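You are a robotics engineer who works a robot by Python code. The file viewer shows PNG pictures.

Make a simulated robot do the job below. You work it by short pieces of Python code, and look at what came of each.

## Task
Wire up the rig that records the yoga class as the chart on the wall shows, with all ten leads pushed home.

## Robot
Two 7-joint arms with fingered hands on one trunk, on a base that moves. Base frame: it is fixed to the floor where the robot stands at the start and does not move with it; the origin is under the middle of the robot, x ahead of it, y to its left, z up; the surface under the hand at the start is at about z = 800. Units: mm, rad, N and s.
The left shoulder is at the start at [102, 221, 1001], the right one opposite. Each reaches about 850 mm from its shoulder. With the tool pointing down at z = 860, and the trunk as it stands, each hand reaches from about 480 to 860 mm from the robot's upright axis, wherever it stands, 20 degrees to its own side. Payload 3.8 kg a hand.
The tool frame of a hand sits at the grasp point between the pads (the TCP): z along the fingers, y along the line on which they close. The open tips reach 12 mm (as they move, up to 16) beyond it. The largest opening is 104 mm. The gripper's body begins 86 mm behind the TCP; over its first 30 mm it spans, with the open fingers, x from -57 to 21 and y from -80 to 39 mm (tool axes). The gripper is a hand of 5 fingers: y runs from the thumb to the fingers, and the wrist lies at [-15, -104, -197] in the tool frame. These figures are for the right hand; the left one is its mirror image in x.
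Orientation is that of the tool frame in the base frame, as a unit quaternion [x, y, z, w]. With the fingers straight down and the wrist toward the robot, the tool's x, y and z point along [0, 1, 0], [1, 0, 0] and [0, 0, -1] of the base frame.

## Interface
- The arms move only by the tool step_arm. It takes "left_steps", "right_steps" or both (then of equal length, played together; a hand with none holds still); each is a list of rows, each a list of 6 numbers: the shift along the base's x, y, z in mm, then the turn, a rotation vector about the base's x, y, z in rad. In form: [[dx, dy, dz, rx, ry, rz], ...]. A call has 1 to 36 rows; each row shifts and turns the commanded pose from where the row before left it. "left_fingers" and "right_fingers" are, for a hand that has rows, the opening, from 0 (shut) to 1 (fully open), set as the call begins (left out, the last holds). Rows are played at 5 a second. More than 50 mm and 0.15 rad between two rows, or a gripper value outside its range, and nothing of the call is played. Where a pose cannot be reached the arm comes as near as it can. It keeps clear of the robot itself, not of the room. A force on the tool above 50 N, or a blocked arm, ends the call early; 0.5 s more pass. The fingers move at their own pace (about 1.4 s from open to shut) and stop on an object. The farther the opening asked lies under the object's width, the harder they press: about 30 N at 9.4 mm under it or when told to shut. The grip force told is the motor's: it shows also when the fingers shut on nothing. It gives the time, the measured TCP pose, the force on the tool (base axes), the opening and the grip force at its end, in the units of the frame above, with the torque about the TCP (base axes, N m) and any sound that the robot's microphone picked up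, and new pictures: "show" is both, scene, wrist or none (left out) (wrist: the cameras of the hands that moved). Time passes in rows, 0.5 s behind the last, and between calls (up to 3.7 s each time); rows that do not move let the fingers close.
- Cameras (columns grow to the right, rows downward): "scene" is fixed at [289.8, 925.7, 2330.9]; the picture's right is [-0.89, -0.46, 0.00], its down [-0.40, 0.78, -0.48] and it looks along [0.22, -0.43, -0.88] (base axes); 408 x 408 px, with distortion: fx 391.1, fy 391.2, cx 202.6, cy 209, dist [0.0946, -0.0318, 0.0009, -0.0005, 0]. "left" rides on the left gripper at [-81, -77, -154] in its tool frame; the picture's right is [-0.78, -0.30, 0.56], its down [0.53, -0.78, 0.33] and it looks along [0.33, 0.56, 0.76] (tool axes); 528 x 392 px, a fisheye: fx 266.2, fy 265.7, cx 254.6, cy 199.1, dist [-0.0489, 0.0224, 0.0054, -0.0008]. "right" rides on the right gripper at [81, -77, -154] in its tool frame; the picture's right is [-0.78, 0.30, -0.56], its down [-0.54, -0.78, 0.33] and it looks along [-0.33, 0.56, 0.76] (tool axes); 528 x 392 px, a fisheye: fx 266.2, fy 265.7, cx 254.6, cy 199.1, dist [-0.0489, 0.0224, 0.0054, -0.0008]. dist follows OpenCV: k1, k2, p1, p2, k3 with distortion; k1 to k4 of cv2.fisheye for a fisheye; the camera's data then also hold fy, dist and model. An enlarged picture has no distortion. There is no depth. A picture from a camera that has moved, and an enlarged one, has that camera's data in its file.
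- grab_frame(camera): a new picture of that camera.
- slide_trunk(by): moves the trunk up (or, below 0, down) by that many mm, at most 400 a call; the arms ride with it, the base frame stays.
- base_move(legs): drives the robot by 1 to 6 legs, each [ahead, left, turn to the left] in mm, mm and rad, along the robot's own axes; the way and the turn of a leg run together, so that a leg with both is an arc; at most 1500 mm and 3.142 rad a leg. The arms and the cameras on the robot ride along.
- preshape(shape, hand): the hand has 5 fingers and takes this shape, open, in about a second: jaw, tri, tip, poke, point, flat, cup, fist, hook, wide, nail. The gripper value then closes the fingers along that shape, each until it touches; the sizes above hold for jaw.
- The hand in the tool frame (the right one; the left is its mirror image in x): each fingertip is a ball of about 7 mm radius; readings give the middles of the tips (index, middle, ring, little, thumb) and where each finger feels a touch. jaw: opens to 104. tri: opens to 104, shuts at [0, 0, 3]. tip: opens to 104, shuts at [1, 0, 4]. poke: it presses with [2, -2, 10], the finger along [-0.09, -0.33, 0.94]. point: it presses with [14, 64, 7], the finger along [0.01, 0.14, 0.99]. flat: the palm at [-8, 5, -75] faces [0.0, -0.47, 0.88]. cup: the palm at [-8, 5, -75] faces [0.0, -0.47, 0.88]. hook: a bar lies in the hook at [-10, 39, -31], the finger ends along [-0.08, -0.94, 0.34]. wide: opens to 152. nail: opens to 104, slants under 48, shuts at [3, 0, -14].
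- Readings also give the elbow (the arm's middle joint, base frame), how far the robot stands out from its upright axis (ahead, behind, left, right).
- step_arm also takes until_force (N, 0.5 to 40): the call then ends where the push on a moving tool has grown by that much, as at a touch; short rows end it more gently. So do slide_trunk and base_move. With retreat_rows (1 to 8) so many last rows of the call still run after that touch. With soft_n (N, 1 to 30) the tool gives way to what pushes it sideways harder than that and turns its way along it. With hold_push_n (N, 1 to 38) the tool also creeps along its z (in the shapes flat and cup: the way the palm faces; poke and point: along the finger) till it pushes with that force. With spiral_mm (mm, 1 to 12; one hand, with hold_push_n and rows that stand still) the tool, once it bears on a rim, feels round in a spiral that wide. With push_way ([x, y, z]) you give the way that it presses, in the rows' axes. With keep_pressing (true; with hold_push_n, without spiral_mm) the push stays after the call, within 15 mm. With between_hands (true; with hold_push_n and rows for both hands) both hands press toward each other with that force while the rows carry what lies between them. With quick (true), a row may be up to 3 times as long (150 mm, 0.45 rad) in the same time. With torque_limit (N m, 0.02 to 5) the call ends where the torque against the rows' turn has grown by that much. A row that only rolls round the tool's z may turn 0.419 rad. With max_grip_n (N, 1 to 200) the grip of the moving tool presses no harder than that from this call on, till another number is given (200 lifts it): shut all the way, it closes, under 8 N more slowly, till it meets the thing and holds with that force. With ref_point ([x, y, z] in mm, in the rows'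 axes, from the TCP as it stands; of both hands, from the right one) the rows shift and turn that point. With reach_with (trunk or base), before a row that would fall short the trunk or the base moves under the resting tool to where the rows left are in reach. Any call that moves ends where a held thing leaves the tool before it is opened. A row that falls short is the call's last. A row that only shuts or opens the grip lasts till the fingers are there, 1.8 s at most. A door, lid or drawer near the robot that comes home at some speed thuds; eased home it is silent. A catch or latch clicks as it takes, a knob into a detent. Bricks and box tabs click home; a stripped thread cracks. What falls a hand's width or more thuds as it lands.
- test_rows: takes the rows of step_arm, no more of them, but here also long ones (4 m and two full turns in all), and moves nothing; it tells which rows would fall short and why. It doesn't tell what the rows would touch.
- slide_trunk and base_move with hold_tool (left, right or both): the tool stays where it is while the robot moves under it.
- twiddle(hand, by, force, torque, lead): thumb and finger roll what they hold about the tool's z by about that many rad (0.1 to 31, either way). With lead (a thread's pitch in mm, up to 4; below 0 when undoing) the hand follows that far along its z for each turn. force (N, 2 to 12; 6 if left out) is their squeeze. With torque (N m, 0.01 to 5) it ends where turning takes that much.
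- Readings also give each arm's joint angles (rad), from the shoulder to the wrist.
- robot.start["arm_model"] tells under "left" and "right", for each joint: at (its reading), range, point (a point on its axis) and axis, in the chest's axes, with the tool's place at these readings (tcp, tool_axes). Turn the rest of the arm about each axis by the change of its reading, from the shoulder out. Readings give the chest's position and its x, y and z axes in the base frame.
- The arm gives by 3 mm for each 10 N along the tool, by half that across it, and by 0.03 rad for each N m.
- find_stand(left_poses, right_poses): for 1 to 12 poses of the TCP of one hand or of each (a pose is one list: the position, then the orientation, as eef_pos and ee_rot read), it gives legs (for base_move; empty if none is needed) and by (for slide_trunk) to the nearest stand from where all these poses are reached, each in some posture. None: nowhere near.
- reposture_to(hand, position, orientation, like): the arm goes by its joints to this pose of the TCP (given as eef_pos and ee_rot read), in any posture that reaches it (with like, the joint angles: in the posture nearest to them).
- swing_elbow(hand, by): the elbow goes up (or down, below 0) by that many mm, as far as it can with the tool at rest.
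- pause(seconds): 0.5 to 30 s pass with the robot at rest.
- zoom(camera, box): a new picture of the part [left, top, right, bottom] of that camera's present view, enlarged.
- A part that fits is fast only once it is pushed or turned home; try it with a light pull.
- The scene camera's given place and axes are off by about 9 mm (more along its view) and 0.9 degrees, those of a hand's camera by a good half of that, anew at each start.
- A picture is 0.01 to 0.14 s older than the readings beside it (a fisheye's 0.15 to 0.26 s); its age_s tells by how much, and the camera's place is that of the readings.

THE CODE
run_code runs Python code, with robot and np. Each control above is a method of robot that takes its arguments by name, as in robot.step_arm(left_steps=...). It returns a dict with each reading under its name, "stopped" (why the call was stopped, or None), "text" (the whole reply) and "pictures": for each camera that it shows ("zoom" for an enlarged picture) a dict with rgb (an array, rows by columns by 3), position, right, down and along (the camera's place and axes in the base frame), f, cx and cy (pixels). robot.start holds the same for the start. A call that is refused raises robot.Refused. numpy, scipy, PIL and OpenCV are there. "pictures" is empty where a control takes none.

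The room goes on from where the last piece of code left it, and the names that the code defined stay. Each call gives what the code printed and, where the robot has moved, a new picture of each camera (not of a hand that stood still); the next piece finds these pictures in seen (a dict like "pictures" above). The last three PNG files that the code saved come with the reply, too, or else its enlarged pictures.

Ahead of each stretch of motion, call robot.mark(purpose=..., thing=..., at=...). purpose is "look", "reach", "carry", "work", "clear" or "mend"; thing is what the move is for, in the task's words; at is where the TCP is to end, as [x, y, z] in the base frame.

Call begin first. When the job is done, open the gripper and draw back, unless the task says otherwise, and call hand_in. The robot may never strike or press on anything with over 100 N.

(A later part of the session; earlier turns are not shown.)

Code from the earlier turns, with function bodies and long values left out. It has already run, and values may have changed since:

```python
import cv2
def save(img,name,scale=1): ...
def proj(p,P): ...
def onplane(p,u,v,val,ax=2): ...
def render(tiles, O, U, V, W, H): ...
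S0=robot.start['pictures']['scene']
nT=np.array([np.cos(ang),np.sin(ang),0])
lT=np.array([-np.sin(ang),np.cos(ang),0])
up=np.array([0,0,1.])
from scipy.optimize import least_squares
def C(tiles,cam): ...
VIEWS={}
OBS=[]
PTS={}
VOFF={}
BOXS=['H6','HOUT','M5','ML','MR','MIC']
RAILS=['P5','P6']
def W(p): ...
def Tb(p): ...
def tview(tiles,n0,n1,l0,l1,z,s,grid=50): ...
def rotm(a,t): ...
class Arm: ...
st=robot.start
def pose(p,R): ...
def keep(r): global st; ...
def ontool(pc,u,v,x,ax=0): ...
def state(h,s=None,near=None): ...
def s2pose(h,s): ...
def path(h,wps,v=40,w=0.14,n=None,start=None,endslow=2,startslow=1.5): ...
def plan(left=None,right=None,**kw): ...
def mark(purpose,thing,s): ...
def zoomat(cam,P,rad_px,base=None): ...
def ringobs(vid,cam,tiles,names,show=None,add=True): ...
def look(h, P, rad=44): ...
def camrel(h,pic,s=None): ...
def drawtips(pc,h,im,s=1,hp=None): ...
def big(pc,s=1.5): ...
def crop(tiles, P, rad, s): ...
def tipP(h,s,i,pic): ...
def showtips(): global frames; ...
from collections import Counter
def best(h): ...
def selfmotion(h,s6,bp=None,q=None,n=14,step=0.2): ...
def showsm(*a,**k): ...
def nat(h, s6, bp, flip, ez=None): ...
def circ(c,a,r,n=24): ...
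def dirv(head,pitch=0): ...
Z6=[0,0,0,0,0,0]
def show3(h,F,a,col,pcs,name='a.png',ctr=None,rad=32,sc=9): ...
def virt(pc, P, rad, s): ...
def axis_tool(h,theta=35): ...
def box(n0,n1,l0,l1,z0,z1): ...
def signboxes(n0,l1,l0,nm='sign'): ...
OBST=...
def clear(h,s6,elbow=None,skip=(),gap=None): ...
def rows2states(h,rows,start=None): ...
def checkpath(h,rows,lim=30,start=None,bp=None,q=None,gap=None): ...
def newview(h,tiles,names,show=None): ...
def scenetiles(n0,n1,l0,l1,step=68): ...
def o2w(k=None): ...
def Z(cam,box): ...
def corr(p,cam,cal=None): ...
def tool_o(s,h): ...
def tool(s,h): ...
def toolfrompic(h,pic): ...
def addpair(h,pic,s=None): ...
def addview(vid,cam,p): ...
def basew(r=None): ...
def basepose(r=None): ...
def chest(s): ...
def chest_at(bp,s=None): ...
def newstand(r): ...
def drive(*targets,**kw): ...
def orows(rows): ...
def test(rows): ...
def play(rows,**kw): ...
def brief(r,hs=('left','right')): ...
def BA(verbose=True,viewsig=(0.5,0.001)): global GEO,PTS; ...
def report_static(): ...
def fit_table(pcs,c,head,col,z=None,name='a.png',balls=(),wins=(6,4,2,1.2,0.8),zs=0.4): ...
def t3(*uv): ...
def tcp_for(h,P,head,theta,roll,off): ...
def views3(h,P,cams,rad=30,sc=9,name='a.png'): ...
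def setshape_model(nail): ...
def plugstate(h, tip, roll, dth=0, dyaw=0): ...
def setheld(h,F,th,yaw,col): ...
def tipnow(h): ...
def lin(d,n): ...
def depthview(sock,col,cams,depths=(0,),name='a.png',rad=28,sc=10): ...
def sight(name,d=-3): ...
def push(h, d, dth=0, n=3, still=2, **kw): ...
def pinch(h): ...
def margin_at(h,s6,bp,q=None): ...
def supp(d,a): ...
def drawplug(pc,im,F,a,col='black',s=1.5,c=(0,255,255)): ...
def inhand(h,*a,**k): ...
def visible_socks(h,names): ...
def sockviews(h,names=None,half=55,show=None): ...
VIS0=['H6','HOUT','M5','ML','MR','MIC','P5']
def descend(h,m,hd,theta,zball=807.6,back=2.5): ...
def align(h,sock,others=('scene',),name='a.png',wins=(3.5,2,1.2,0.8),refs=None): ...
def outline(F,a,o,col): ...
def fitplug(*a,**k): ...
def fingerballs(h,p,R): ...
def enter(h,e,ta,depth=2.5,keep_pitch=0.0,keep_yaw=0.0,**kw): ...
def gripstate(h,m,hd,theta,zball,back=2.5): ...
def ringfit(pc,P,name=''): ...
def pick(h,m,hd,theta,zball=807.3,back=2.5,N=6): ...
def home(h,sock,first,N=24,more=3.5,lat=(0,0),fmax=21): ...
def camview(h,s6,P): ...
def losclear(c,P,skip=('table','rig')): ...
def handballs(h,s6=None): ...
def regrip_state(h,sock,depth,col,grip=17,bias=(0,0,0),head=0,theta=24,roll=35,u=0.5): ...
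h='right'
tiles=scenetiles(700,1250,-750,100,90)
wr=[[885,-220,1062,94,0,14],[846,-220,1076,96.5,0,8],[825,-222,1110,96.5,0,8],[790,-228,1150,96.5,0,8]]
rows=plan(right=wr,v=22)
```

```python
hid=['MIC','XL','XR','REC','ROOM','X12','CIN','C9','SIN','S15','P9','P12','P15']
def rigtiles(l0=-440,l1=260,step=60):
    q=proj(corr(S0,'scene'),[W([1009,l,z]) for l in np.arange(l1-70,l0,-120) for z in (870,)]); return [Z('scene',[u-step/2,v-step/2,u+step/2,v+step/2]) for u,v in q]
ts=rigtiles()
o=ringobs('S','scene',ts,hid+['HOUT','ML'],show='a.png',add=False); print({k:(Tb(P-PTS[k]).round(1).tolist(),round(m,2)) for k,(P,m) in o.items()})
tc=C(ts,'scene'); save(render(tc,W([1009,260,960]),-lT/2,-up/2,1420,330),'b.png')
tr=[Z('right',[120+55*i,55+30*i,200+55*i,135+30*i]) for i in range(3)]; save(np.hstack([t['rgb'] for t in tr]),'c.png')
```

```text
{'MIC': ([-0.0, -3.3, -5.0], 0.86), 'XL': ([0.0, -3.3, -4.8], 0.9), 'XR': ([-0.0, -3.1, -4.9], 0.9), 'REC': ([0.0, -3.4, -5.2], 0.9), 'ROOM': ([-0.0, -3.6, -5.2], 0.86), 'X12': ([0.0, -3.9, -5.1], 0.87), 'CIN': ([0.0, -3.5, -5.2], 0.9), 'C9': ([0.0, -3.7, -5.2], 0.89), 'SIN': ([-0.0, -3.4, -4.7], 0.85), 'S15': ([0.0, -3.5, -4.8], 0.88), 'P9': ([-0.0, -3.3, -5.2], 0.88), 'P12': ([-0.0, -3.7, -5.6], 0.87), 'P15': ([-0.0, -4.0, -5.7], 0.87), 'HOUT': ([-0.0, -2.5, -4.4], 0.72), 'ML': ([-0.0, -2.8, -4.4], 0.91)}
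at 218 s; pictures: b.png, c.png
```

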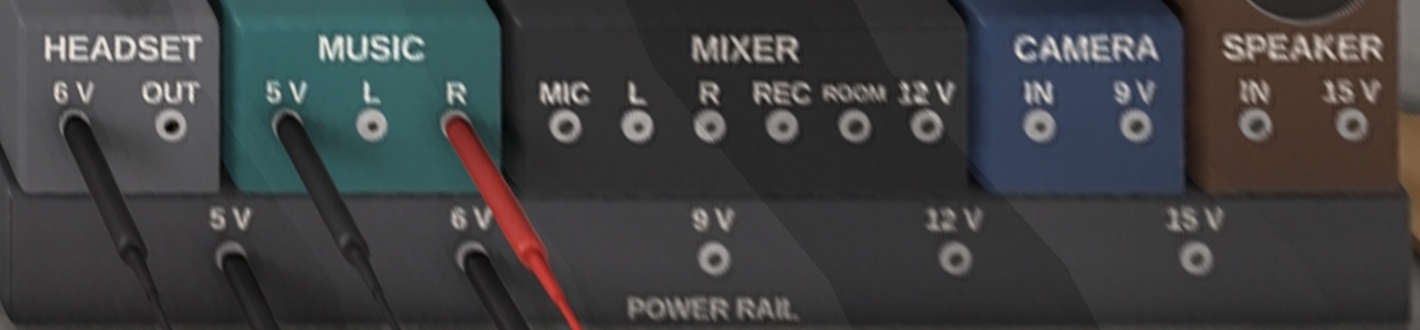

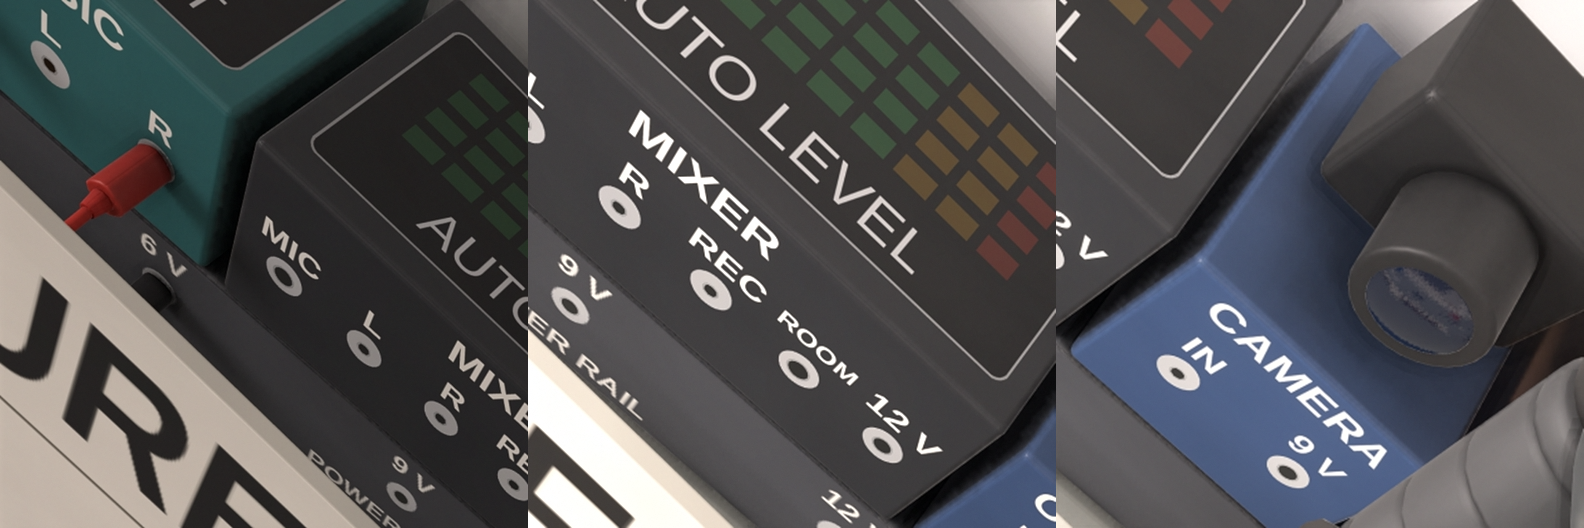

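```python
o=ringobs('S','scene',ts,hid,add=True)
VIS0[:]=list(dict.fromkeys(VIS0+hid))
sockviews('right',['HOUT','ML','MIC','XL','XR','REC','ROOM','X12','CIN','C9','P9']); sockviews('left',['HOUT','ML','MIC','XL','XR','REC','ROOM','X12','CIN','C9','P9','P12']); BA(True)
print({k:Tb(PTS[k]).round(1).tolist() for k in BOXS+RAILS if k in PTS}); print(VOFF.get('S'))
def signpts(n0,lc,z0,yaw,tilt):
    # corners: front-bottom L,R ; top L,R ; plate back L,R. tilt = tipped toward the robot about the front edge
    P=np.array([[0,210,0],[0,-210,0],[149,210,263],[149,-210,263],[191,210,0],[191,-210,0]],float)
    R=rotm([0,0,1],np.radians(yaw))@rotm([0,1,0],np.radians(-tilt)); return P@R.T+[n0,lc,z0]
X=signpts(742,-228,880,0,19)
zs=corr(Z('scene',[120,40,260,200]),'scene'); im=zs['rgb'].copy()
for q in proj(zs,[W(x) for x in X]): cv2.drawMarker(im,tuple(map(int,q)),(0,255,255),cv2.MARKER_CROSS,8,1)
save(im,'a.png',2.5); print(proj(zs,[W(x) for x in X])*2.5)
zl=corr(Z('left',[370,100,528,300]),'left'); im=zl['rgb'].copy()
for q in proj(zl,[W(x) for x in X]): cv2.drawMarker(im,tuple(map(int,np.clip(q,-50,900))),(0,255,255),cv2.MARKER_CROSS,8,1)
save(im,'b.png',2); print(proj(zl,[W(x) for x in X])*2)
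```

```text
R16 {'ML': [0.1, 1.6], 'MIC': [0.7, 1.6], 'XL': [1.0, 1.8], 'XR': [1.4, 1.8], 'REC': [1.8, 1.6], 'ROOM': [2.0, 1.6], 'X12': [2.2, 1.6], 'CIN': [3.0, 1.6], 'C9': [3.3, 1.6], 'P9': [1.5, 2.2]}
L17 {'ML': [-0.2, 0.5], 'MIC': [0.5, 0.6], 'XL': [0.8, 0.7], 'XR': [1.1, 0.7], 'REC': [1.3, 0.5], 'ROOM': [1.6, 0.4], 'X12': [1.6, 0.6], 'CIN': [2.2, 0.5], 'P9': [1.1, 1.0], 'P12': [1.8, 0.8]}
scene [  2.    1.4 -16.    2.9 -18.5   1.1] +- [2.  1.8 2.3 2.2 2.2 2.4]
left [ 0.6 -3.5  3.9  6.  -0.6 -3.1] +- [0.6 0.6 0.8 1.5 1.2 1.4]
right [  4.7  -4.8  -5.9  -1.3   1.3 -14.2] +- [0.6 0.6 0.7 1.1 1.2 1.4]
GEO [ 133.  1165.2 1008.6  901.6  835.7] cost 123.6 stands [[1.5, 0.9, -0.9], [1.2, 0.8, -0.5]] +- [1.3 1.8 2.3] last views {'R16': [0.5, 0.4, -0.5, -0.4, 0.7, -0.1], 'L17': [-0.5, -0.2, -0.5, 0.3, -0.2, -0.4]}
{'H6': [1008.6, 225.2, 901.7], 'HOUT': [1008.6, 177.1, 901.6], 'M5': [1008.7, 118.9, 901.6], 'ML': [1008.6, 76.9, 901.6], 'MR': [1008.6, 34.8, 901.6], 'MIC': [1008.6, -19.3, 901.7], 'XL': [1008.5, -55.1, 901.6], 'XR': [1008.5, -91.3, 901.6], 'REC': [1008.5, -127.3, 901.7], 'ROOM': [1008.5, -163.4, 901.7], 'X12': [1008.6, -199.3, 901.6], 'CIN': [1008.5, -255.5, 901.7], 'C9': [1008.5, -303.5, 901.6], 'SIN': [1008.6, -363.7, 901.6], 'S15': [1008.6, -411.6, 901.6], 'P5': [1008.6, 147.2, 835.7], 'P6': [1008.6, 26.9, 835.7], 'P9': [1008.5, -93.3, 835.8], 'P12': [1008.6, -213.6, 835.7], 'P15': [1008.6, -333.6, 835.7]}
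[ 0.1  0.1 -0.3  0.  -0.   0. ]
[[617.7 887. ]
 [803.5 453.8]
 [526.2 583.8]
 [749.7 120.6]
 [367.8 762.8]
 [580.4 337. ]]
[[   199.    1047.4]
 [  2190.6   1510.1]
 [  1344.4    589.9]
 [-10858.7   -178.9]
 [   193.1    576.9]
 [  1837.2    711.8]]
at 218 s; pictures: a.png, b.png
```

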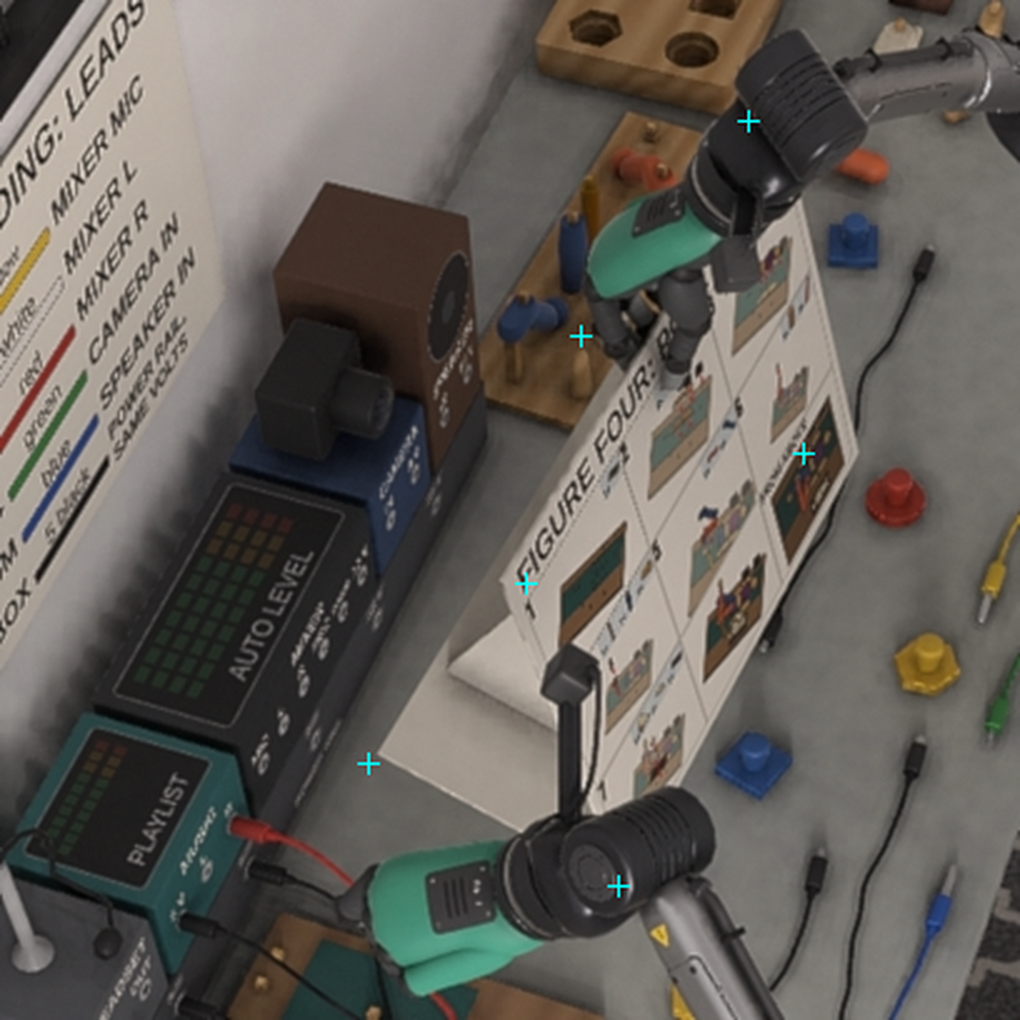

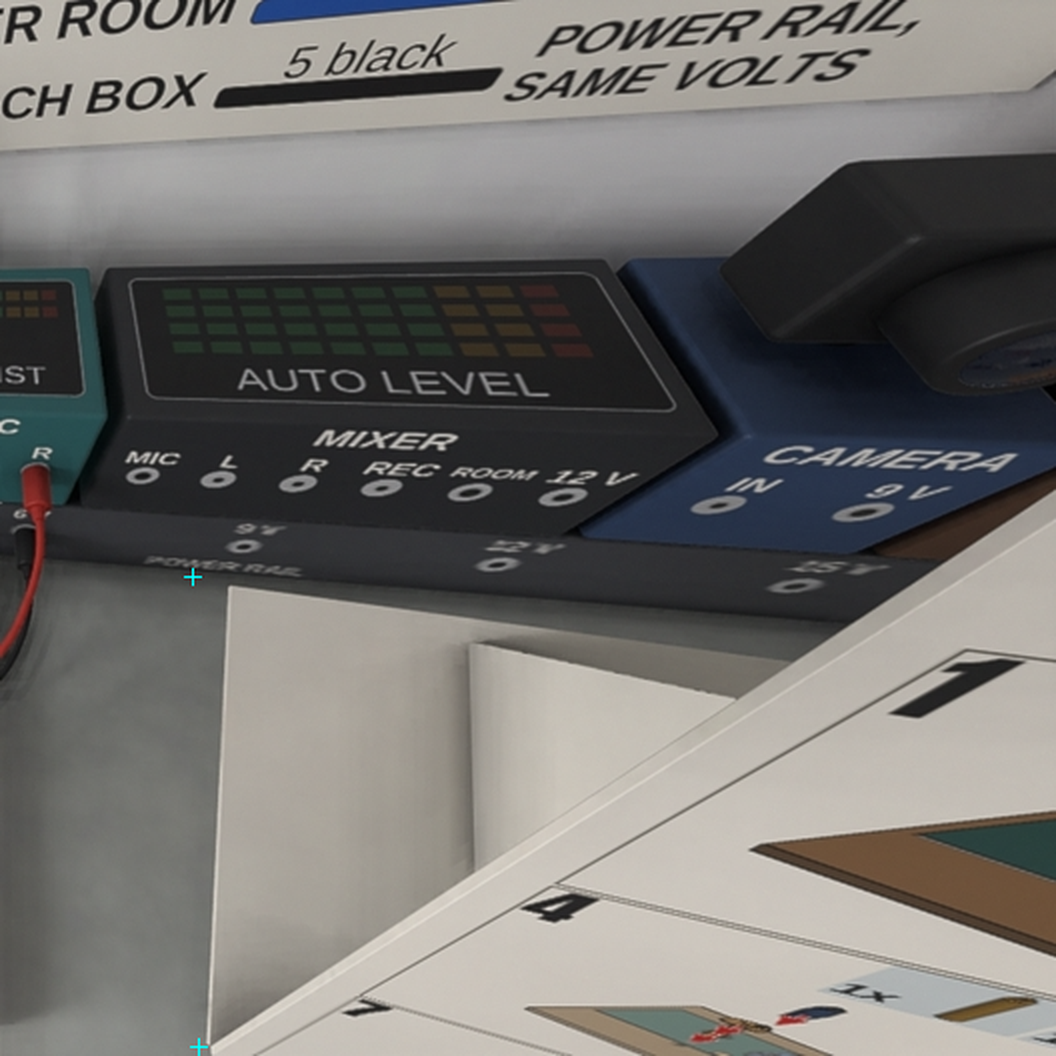

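```python
SP=np.array([[0,210,1.5],[0,-210,1.5],[149.5,210,264],[149.5,-210,264],[192,210,2],[192,-210,2]],float)
def signX(x): return SP@(rotm([0,0,1],np.radians(x[3]))@rotm([0,1,0],np.radians(-x[4]))@rotm([1,0,0],np.radians(x[5]))).T+x[:3]
def fitsign(obs,x0,pw=(1e3,1e3,1e3,1e3,1e3,1e3)):
    def f(x):
        X=signX(x); out=[]
        for pc,i,uv in obs:
            P=W(X[i]); out+=list((proj(pc,[P])[0]-uv)*np.linalg.norm(P-pc['position'])/pc['f'])
        return np.r_[out,(x-x0)/np.array(pw)]
    o=least_squares(f,x0); print('sign',o.x,'res',o.fun[:-6].round(1)); print(signX(o.x).round(1)); return o.x
xs=fitsign([(zs,1,np.array([858,456])/2.5),(zs,2,np.array([502,583])/2.5),(zs,4,np.array([378,753])/2.5),(zl,0,np.array([211,1047])/2),(zl,4,np.array([231,587])/2)],np.array([742,-228,880,0,19,0.]))
print(state('right'),st['right_elbow'] if 'right_elbow' in st else [k for k in st]); print({k:v for k,v in st.items() if 'stands' in k or 'out' in k})
```

```text
sign [ 722.3 -232.4  880.1   -5.    15.9   -2. ] res [-1.3  0.  -0.9  0.4 -0.8 -2.  -1.4  1.1  1.1  1.3]
[[ 742.4  -23.4  874.4]
 [ 701.5 -441.2  888.7]
 [ 814.9  -20.5 1167.6]
 [ 774.  -438.2 1181.9]
 [ 926.2  -39.6  927.4]
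 [ 885.3 -457.4  941.7]]
[ 787.9 -227.  1150.4   96.    -0.2    8. ] [662.1, -428.0, 1189.0]
{"right joints allow a turn about the tool's z of": [1.745, -2.094], 'stands out': [554.0, 388.0, 577.0, 436.0]}
at 218 s; pictures: none, as the robot has not moved
```

```python
g=robot.grab_frame(camera='scene')['pictures']['scene']; im=render([corr(g,'scene')],W([700,1500,0]),-lT*3,-nT*3,700,450).copy()
for n_,l_ in ((100,665),): cv2.circle(im,(int((1500-l_)/3),int((700-n_)/3)),130,(0,255,255),1)
save(im,'a.png',1.5)
save(Z('left',[0,60,200,260])['rgb'],'b.png',1.5); save(Z('left',[60,220,260,392])['rgb'],'c.png',1.5)
```

```text
at 218 s; pictures: a.png, b.png, c.png
```

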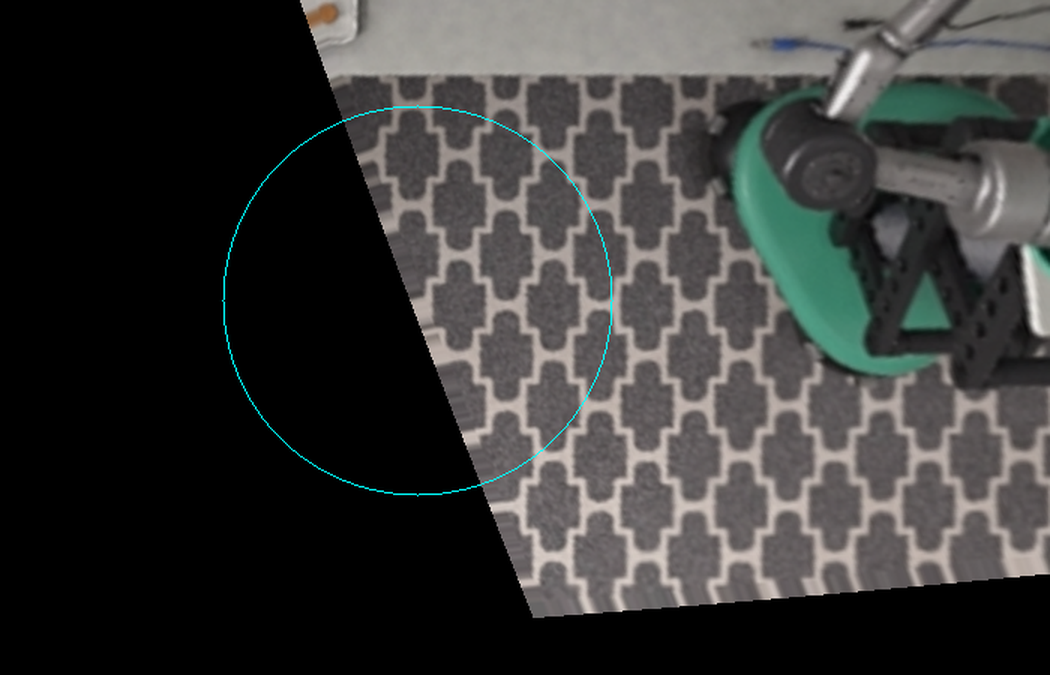

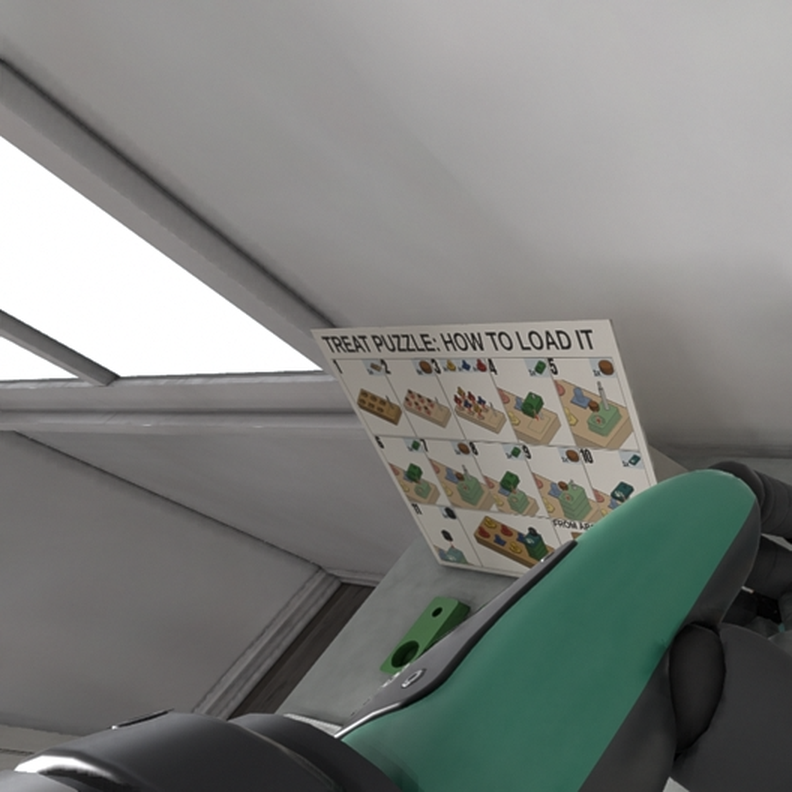

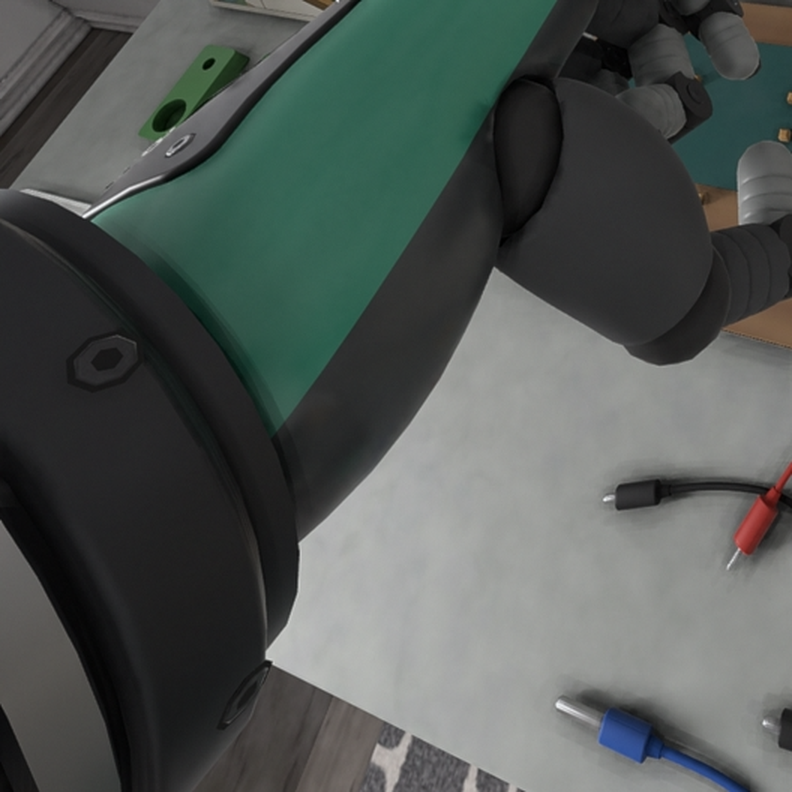

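```python
pz=corr(Z('left',[0,60,200,260]),'left'); pw=Tb(onplane(pz,335/1.5,583/1.5,0)); pw2=Tb(onplane(pz,222/1.5,715/1.5,0)); print(pw,pw2)
if pw[1]>1500:
    mark('carry','pose-model sign, out of the way',np.array([575,592,1080.]))
    r=drive((175,-90),(100,662))
    zs=corr(Z('scene',[100,250,258,408]),'scene'); s=state('right'); x0=xs+np.r_[s[:3]-[787.9,-227,1150.4],0,0,0]; X=signX(x0)
    im=zs['rgb'].copy()
    for q in proj(zs,[W(x) for x in X]): cv2.drawMarker(im,tuple(map(int,q)),(0,255,255),cv2.MARKER_CROSS,8,1)
    save(im,'a.png',2.5); print(X.round(),proj(zs,[W(x) for x in X])*2.5)
```

```text
[1138.3 2736.5    0. ] [ 632.2 2738.4    0. ]
t=223.8 stopped=None base=[ 99.2 668.5   0.8]
 left [ 593.3  996.8 1103.7  -60.    24.    -0.1] F=[-0.1 -0.2  0.2] gap=20.5 grip=0.0 q=[1.89, 1.49, -1.17, 2.08, 1.41, -1.4, 1.24]
 right [ 599.3  596.3 1150.    96.5   -0.1    8.2] F=[-0.6 -0.1 -3.4] gap=0.0 grip=24.8 q=[2.05, 0.59, -1.18, 1.7, 1.45, -1.82, 0.97]
 right_touch: [[7.1, 2.0, 3.7], [-9.4, -1.3, 2.8], [-26.6, -3.9, -0.4], None, [-0.1, -2.0, 2.6]]
[[ 554.  800.  874.]
 [ 513.  382.  888.]
 [ 626.  803. 1167.]
 [ 585.  385. 1182.]
 [ 738.  784.  927.]
 [ 697.  366.  941.]] [[500.6 874.6]
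 [822.2 182.4]
 [295.2 753.3]
 [705.7 -55.5]
 [182.6 704. ]
 [541.   28.2]]
at 224 s; pictures: scene, right, left, a.png
```

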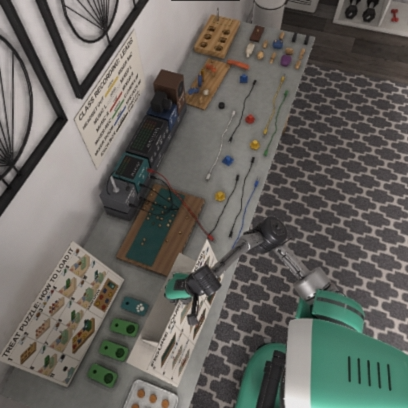

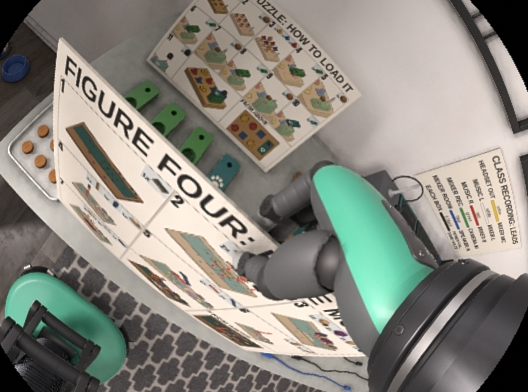

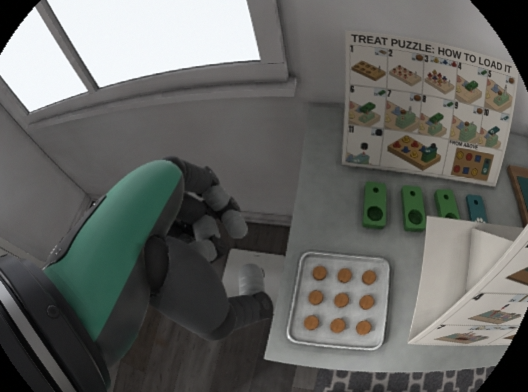

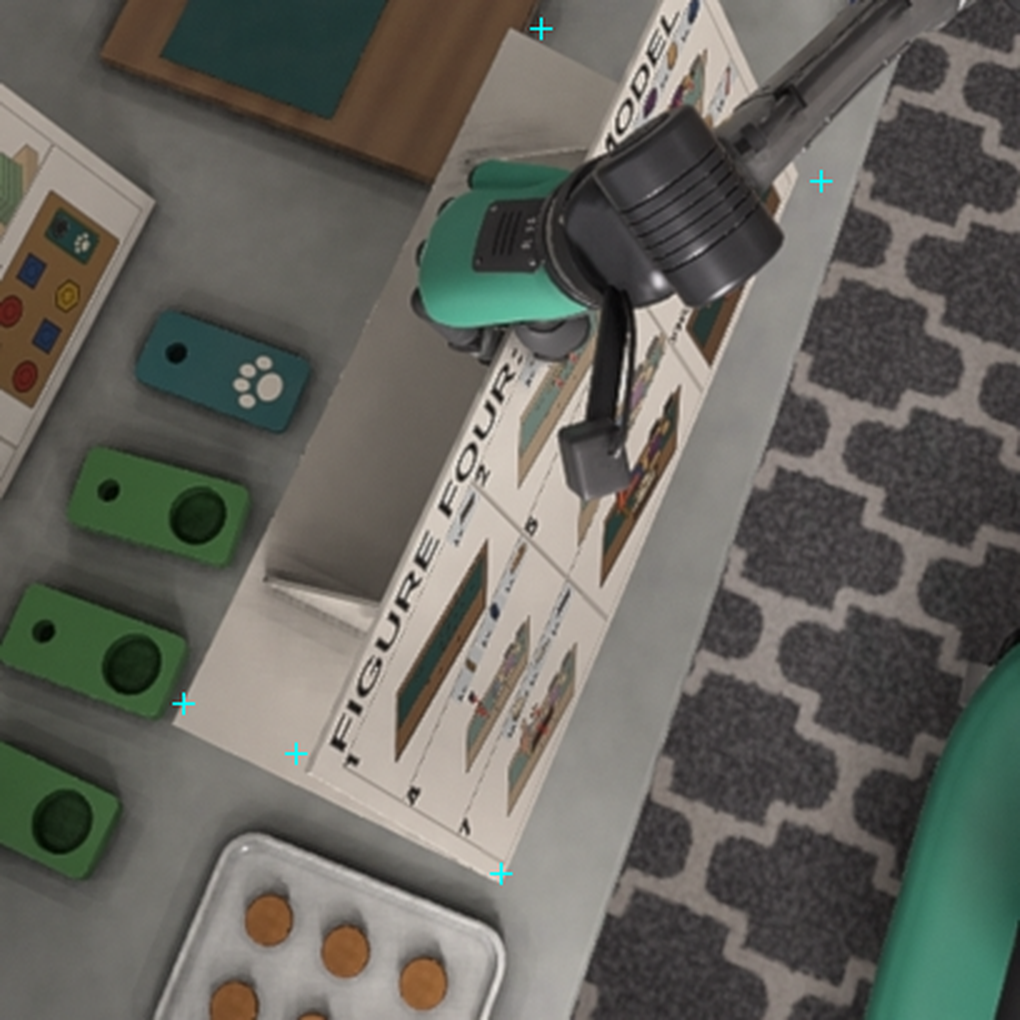

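```python
zl=corr(Z('left',[350,190,528,368]),'left'); im=zl['rgb'].copy()
xs=fitsign([(zs,0,np.array([500,884])/2.5),(zs,2,np.array([310,770])/2.5),(zs,4,np.array([175,722])/2.5),(zs,5,np.array([511,29])/2.5)],x0,pw=(1e3,1e3,3,1e3,1e3,2))
X=signX(xs)
for q in proj(zl,[W(x) for x in X]): cv2.drawMarker(im,tuple(map(int,np.clip(q,-50,900))),(0,255,255),cv2.MARKER_CROSS,8,1)
save(im,'b.png',2); print(proj(zl,[W(x) for x in X])*2)
```

```text
sign [541.1 593.8 882.1  -2.8  17.5  -1.5] res [-0.2 -1.4  0.1  0.  -0.2  0.7  0.4  0.8]
[[ 552.6  803.5  878.3]
 [ 528.6  384.3  888.9]
 [ 616.3  807.3 1173.5]
 [ 592.3  388.1 1184.2]
 [ 735.3  794.5  936.6]
 [ 711.3  375.3  947.2]]
[[  382.7   364. ]
 [ 1860.3   796.3]
 [ 1007.2    18.8]
 [-5256.1  -417.9]
 [  393.9    61.5]
 [ 1593.    203.4]]
at 224 s; pictures: b.png
```

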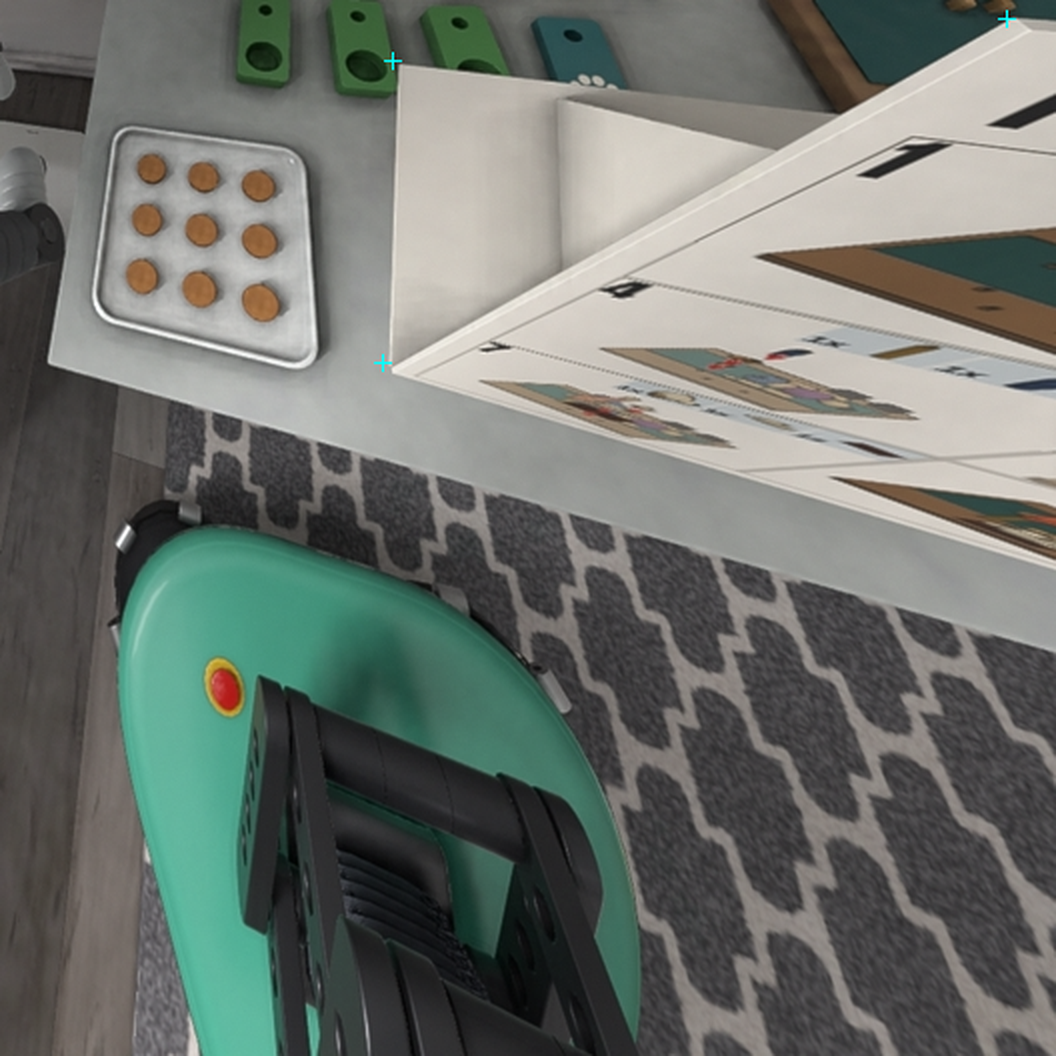

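```python
s=state('right'); s1=s+[-32.6,-8,-76,4.6,1.3,0]; mark('carry','pose-model sign, out of the way',s1+[77,0,-36,0,0,0])
rows=plan(right=[s+[-26,-6,-35,4,1,0],s1],v=22)
if test(rows):
    r=play({'right_steps':rows['right_steps']+[Z6]*2})
    zs=corr(Z('scene',[100,250,258,408]),'scene'); x0=xs+[-32.6,-7,-76,4.6,0,1.3]; X=signX(x0); im=zs['rgb'].copy()
    for q in proj(zs,[W(x) for x in X]): cv2.drawMarker(im,tuple(map(int,q)),(0,255,255),cv2.MARKER_CROSS,8,1)
    save(im,'a.png',2.5); print(X.round(),proj(zs,[W(x) for x in X])*2.5)
    tiles=scenetiles(480,600,330,850,90); save(tview(tiles,470,600,330,850,803,2.5),'b.png')
```

```text
test [6] ['every row is in reach']
t=225.5 stopped=None base=[ 99.1 668.3   0.8]
 right [ 565.6  586.8 1078.6  101.     0.9    8.2] F=[ 0.4 -0.2 -2.7] gap=0.0 grip=24.9 q=[1.89, 0.75, -1.17, 1.99, 1.42, -1.72, 1.02]
 right_touch: [[6.9, 1.4, 4.3], [-9.0, -2.0, 2.6], [-25.6, -4.1, 0.4], None, [-0.5, -3.5, 2.9]]
[[ 502.  797.  807.]
 [ 514.  377.  808.]
 [ 565.  800. 1102.]
 [ 578.  380. 1104.]
 [ 685.  802.  865.]
 [ 697.  383.  867.]] [[599.2 915.9]
 [817.7 217. ]
 [441.7 815.6]
 [722.9   2. ]
 [277.  791.3]
 [537.4  98.4]]
at 226 s; pictures: scene, right, left, a.png, b.png
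```

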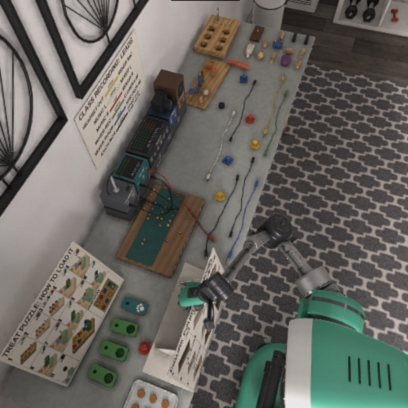

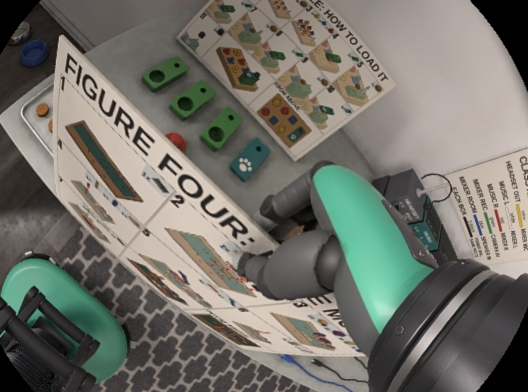

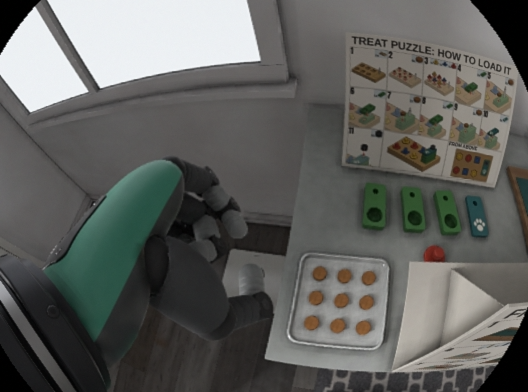

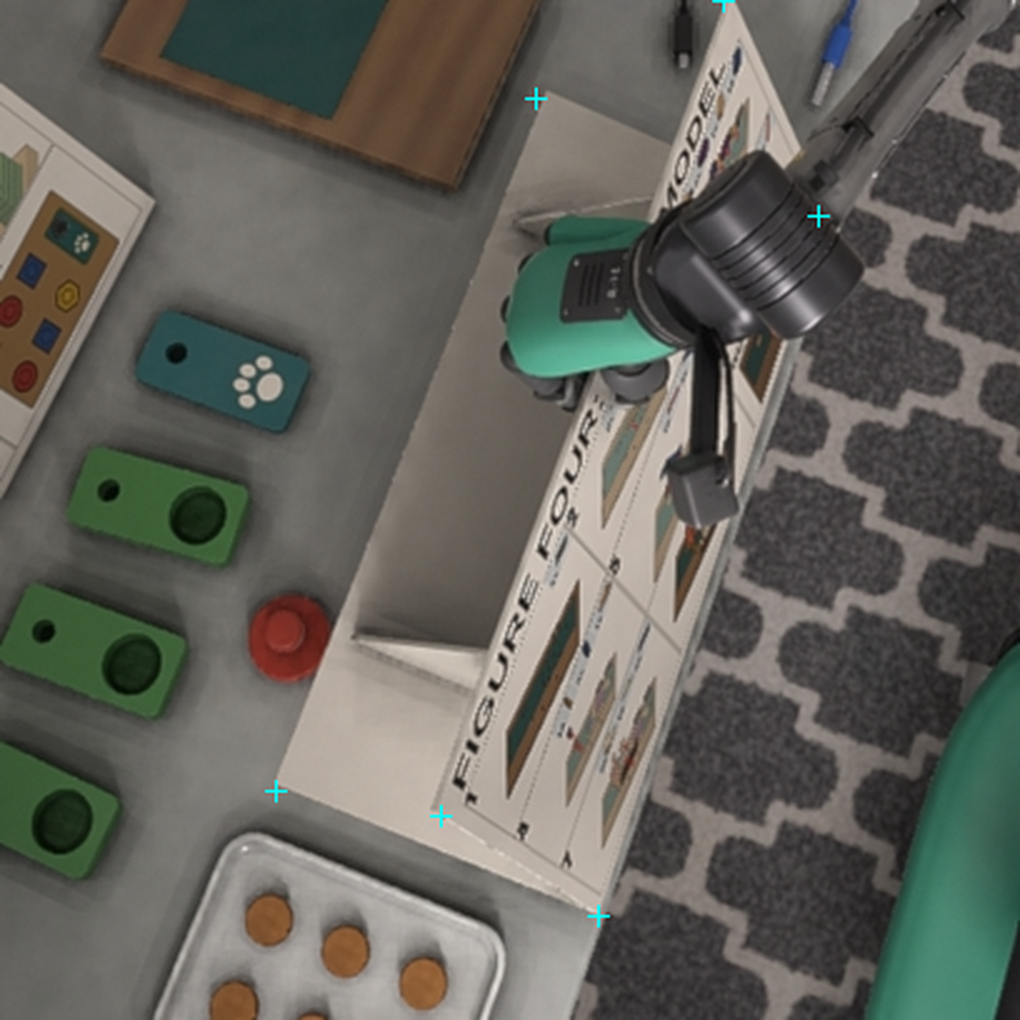

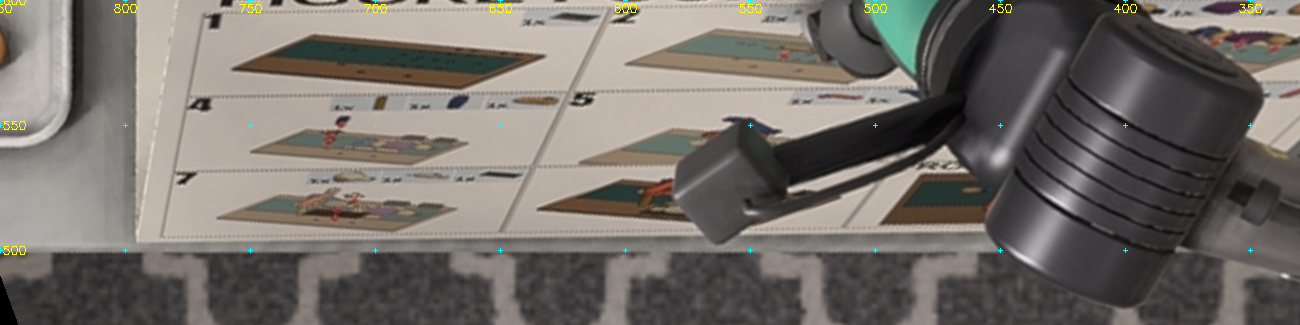

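```python
r=play({'right_steps':lin([0.5,0,-8],2)+lin([0,0,-8],5)},until_force=1.6)
s=state('right'); print(s)
r0=np.array([59.5,s[2]-800]); rad=np.linalg.norm(r0); a0=np.arctan2(r0[0],r0[1]); print(rad,np.degrees(a0))
```

```text
t=227.4 stopped=stopped in row 7 (right hand): the force on the tool changed by as much as was asked; the commanded pose now lies on the row's line, as far along as the tool got base=[ 99.1 668.3   0.8]
 right [ 567.4  586.4 1069.9  101.     0.8    8.2] F=[ 0.1  0.4 -3. ] gap=0.0 grip=24.9 q=[1.87, 0.76, -1.18, 2.0, 1.41, -1.7, 1.03]
 right_touch: [[6.9, 1.8, 3.9], [-8.8, -1.1, 3.1], [-25.7, -4.2, -0.2], None, [-0.6, -1.7, 3.0]]
 stopped in row 7 (right hand): the force on the tool changed by as much as was asked; the commanded pose now lies on the row's line, as far along as the tool got
[ 567.4  586.4 1069.9  101.     0.8    8.2]
276.3806433164234 12.432119346042903
at 227 s; pictures: scene, right, left
```

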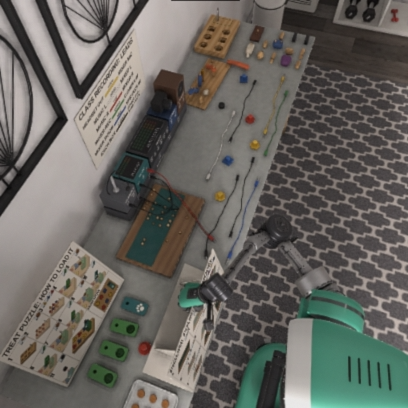

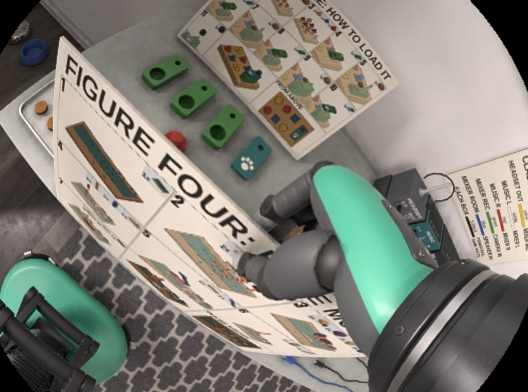

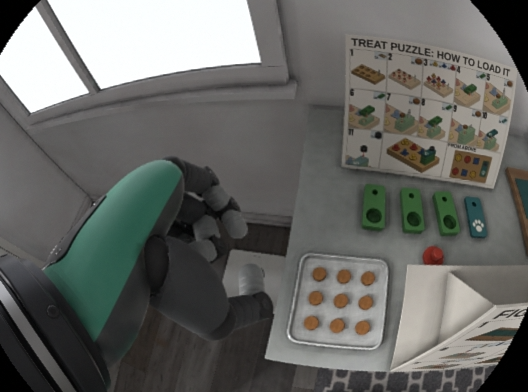

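```python
e0=s[0]-59.5; wr=[[e0+273.8*np.sin(a),s[1]+(a-0.218)*5,800+273.8*np.cos(a),101-(a-0.218)*2,0.6,8.2+(a-0.218)*42] for a in np.radians([12.8,18,24,29.6])]
rows=path('right',wr,v=14,startslow=3,endslow=3)
r=play({'right_steps':rows+[Z6]*2}); print(r['right_torque'])
tiles=scenetiles(480,760,330,850,90); save(tview(tiles,470,760,330,850,802,2.2),'b.png')
save(Z('left',[350,200,528,378])['rgb'],'a.png',1.5)
```

```text
t=229.7 stopped=None base=[ 99.1 668.3   0.8]
 right [ 642.3  588.6 1042.3  100.7    1.2   20.4] F=[-1.6 -2.   7.6] gap=0.0 grip=25.0 q=[1.84, 0.55, -1.24, 1.52, 1.42, -1.73, 0.78]
 right_touch: [[6.6, 0.8, 2.3], [-10.7, -1.1, 2.8], [-26.5, -2.9, 0.1], None, [-0.8, -2.5, 3.7]]
[0.03, 0.09, 0.0]
at 230 s; pictures: scene, right, b.png, a.png
```

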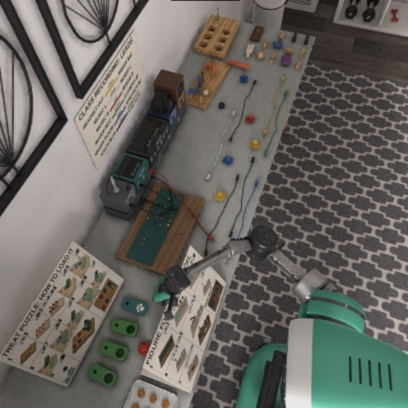

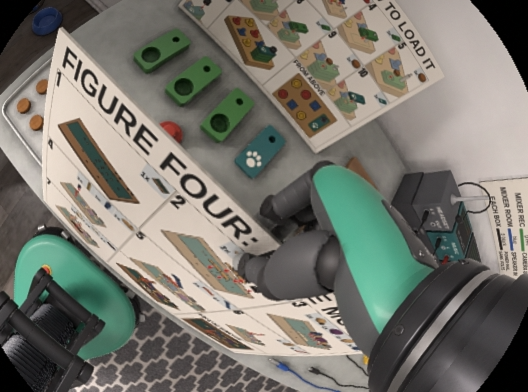

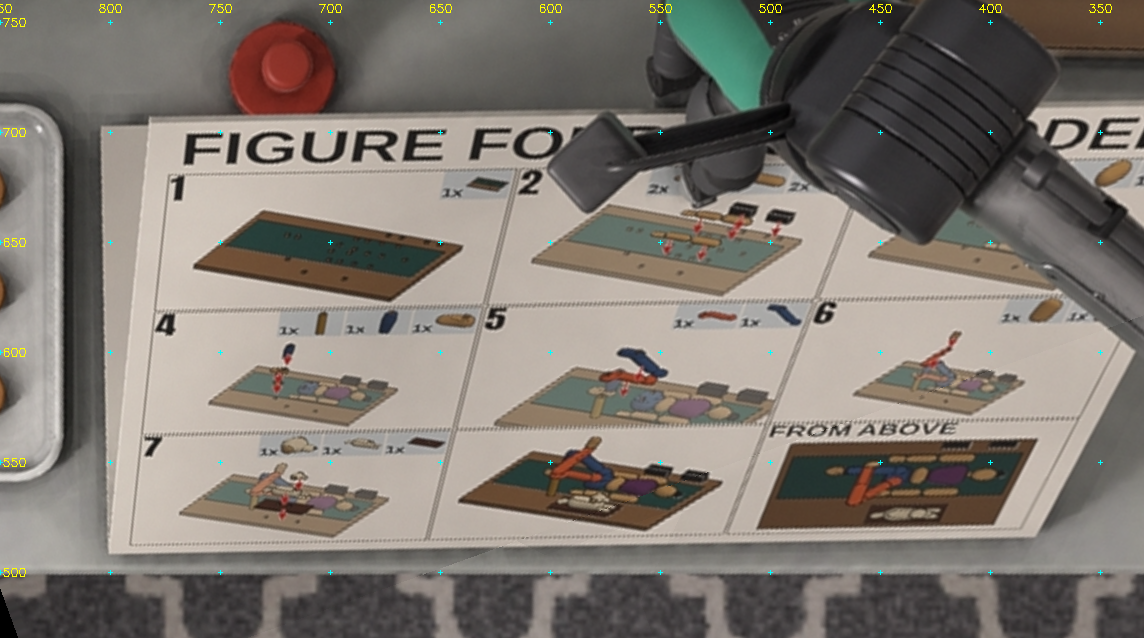

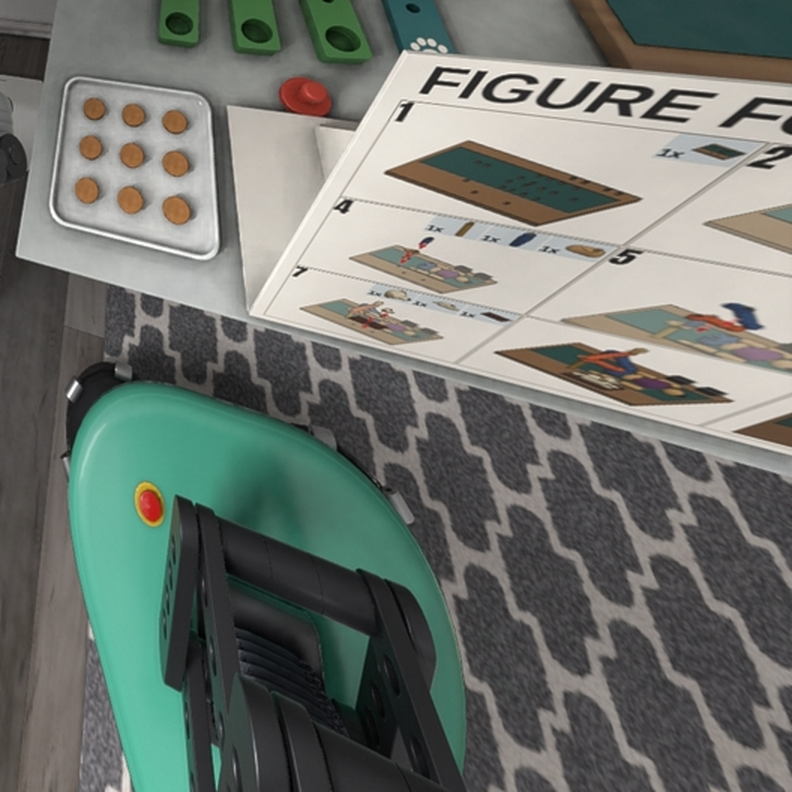

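```python
h='right'; s=state(h); mark('clear','pose-model sign',s+[20,-90,90,0,0,0])
r=play({'right_steps':lin([-0.5,-0.3,2.6],1)+[Z6]})
for k in ('sign','signbase','signrib'): OBST.pop(k)
OBST.update(signboxes(512,802,380))
s=state(h); wr=[s+[28,0,55,0,0,0],s+[15,-30,85,-4,8,-8],[560,500,1135,90,24,0]]
rows=plan(right=wr); rows={k:[Z6]+v for k,v in rows.items()}
if test(rows):
    r=play(rows,right_fingers=0.4)
    tiles=scenetiles(480,1020,-900,350,90); save(tview(tiles,480,1020,-900,350,806,1.2),'a.png')
    save(Z('left',[370,215,470,315])['rgb'],'b.png')
```

```text
t=230.2 stopped=None base=[ 99.2 668.4   0.8]
 right [ 642.5  588.2 1042.6  100.8    1.3   20.5] F=[-1.4  0.1  2.7] gap=0.0 grip=25.2 q=[1.84, 0.55, -1.24, 1.52, 1.43, -1.73, 0.78]
 right_touch: [[6.8, 1.1, 2.8], [-9.9, -1.2, 3.0], [-26.2, -3.5, 0.1], None, [-0.7, -1.8, 2.6]]
test [10] ['every row is in reach']
t=234.7 stopped=None base=[ 99.  668.4   0.8]
 right [ 560.   499.7 1132.    89.9   23.9    0.1] F=[ 0.2 -0.4  0.1] gap=39.8 grip=0.0 q=[1.72, 1.22, -0.89, 2.14, 1.59, -1.45, 1.1]
at 235 s; pictures: scene, right, a.png, b.png
```

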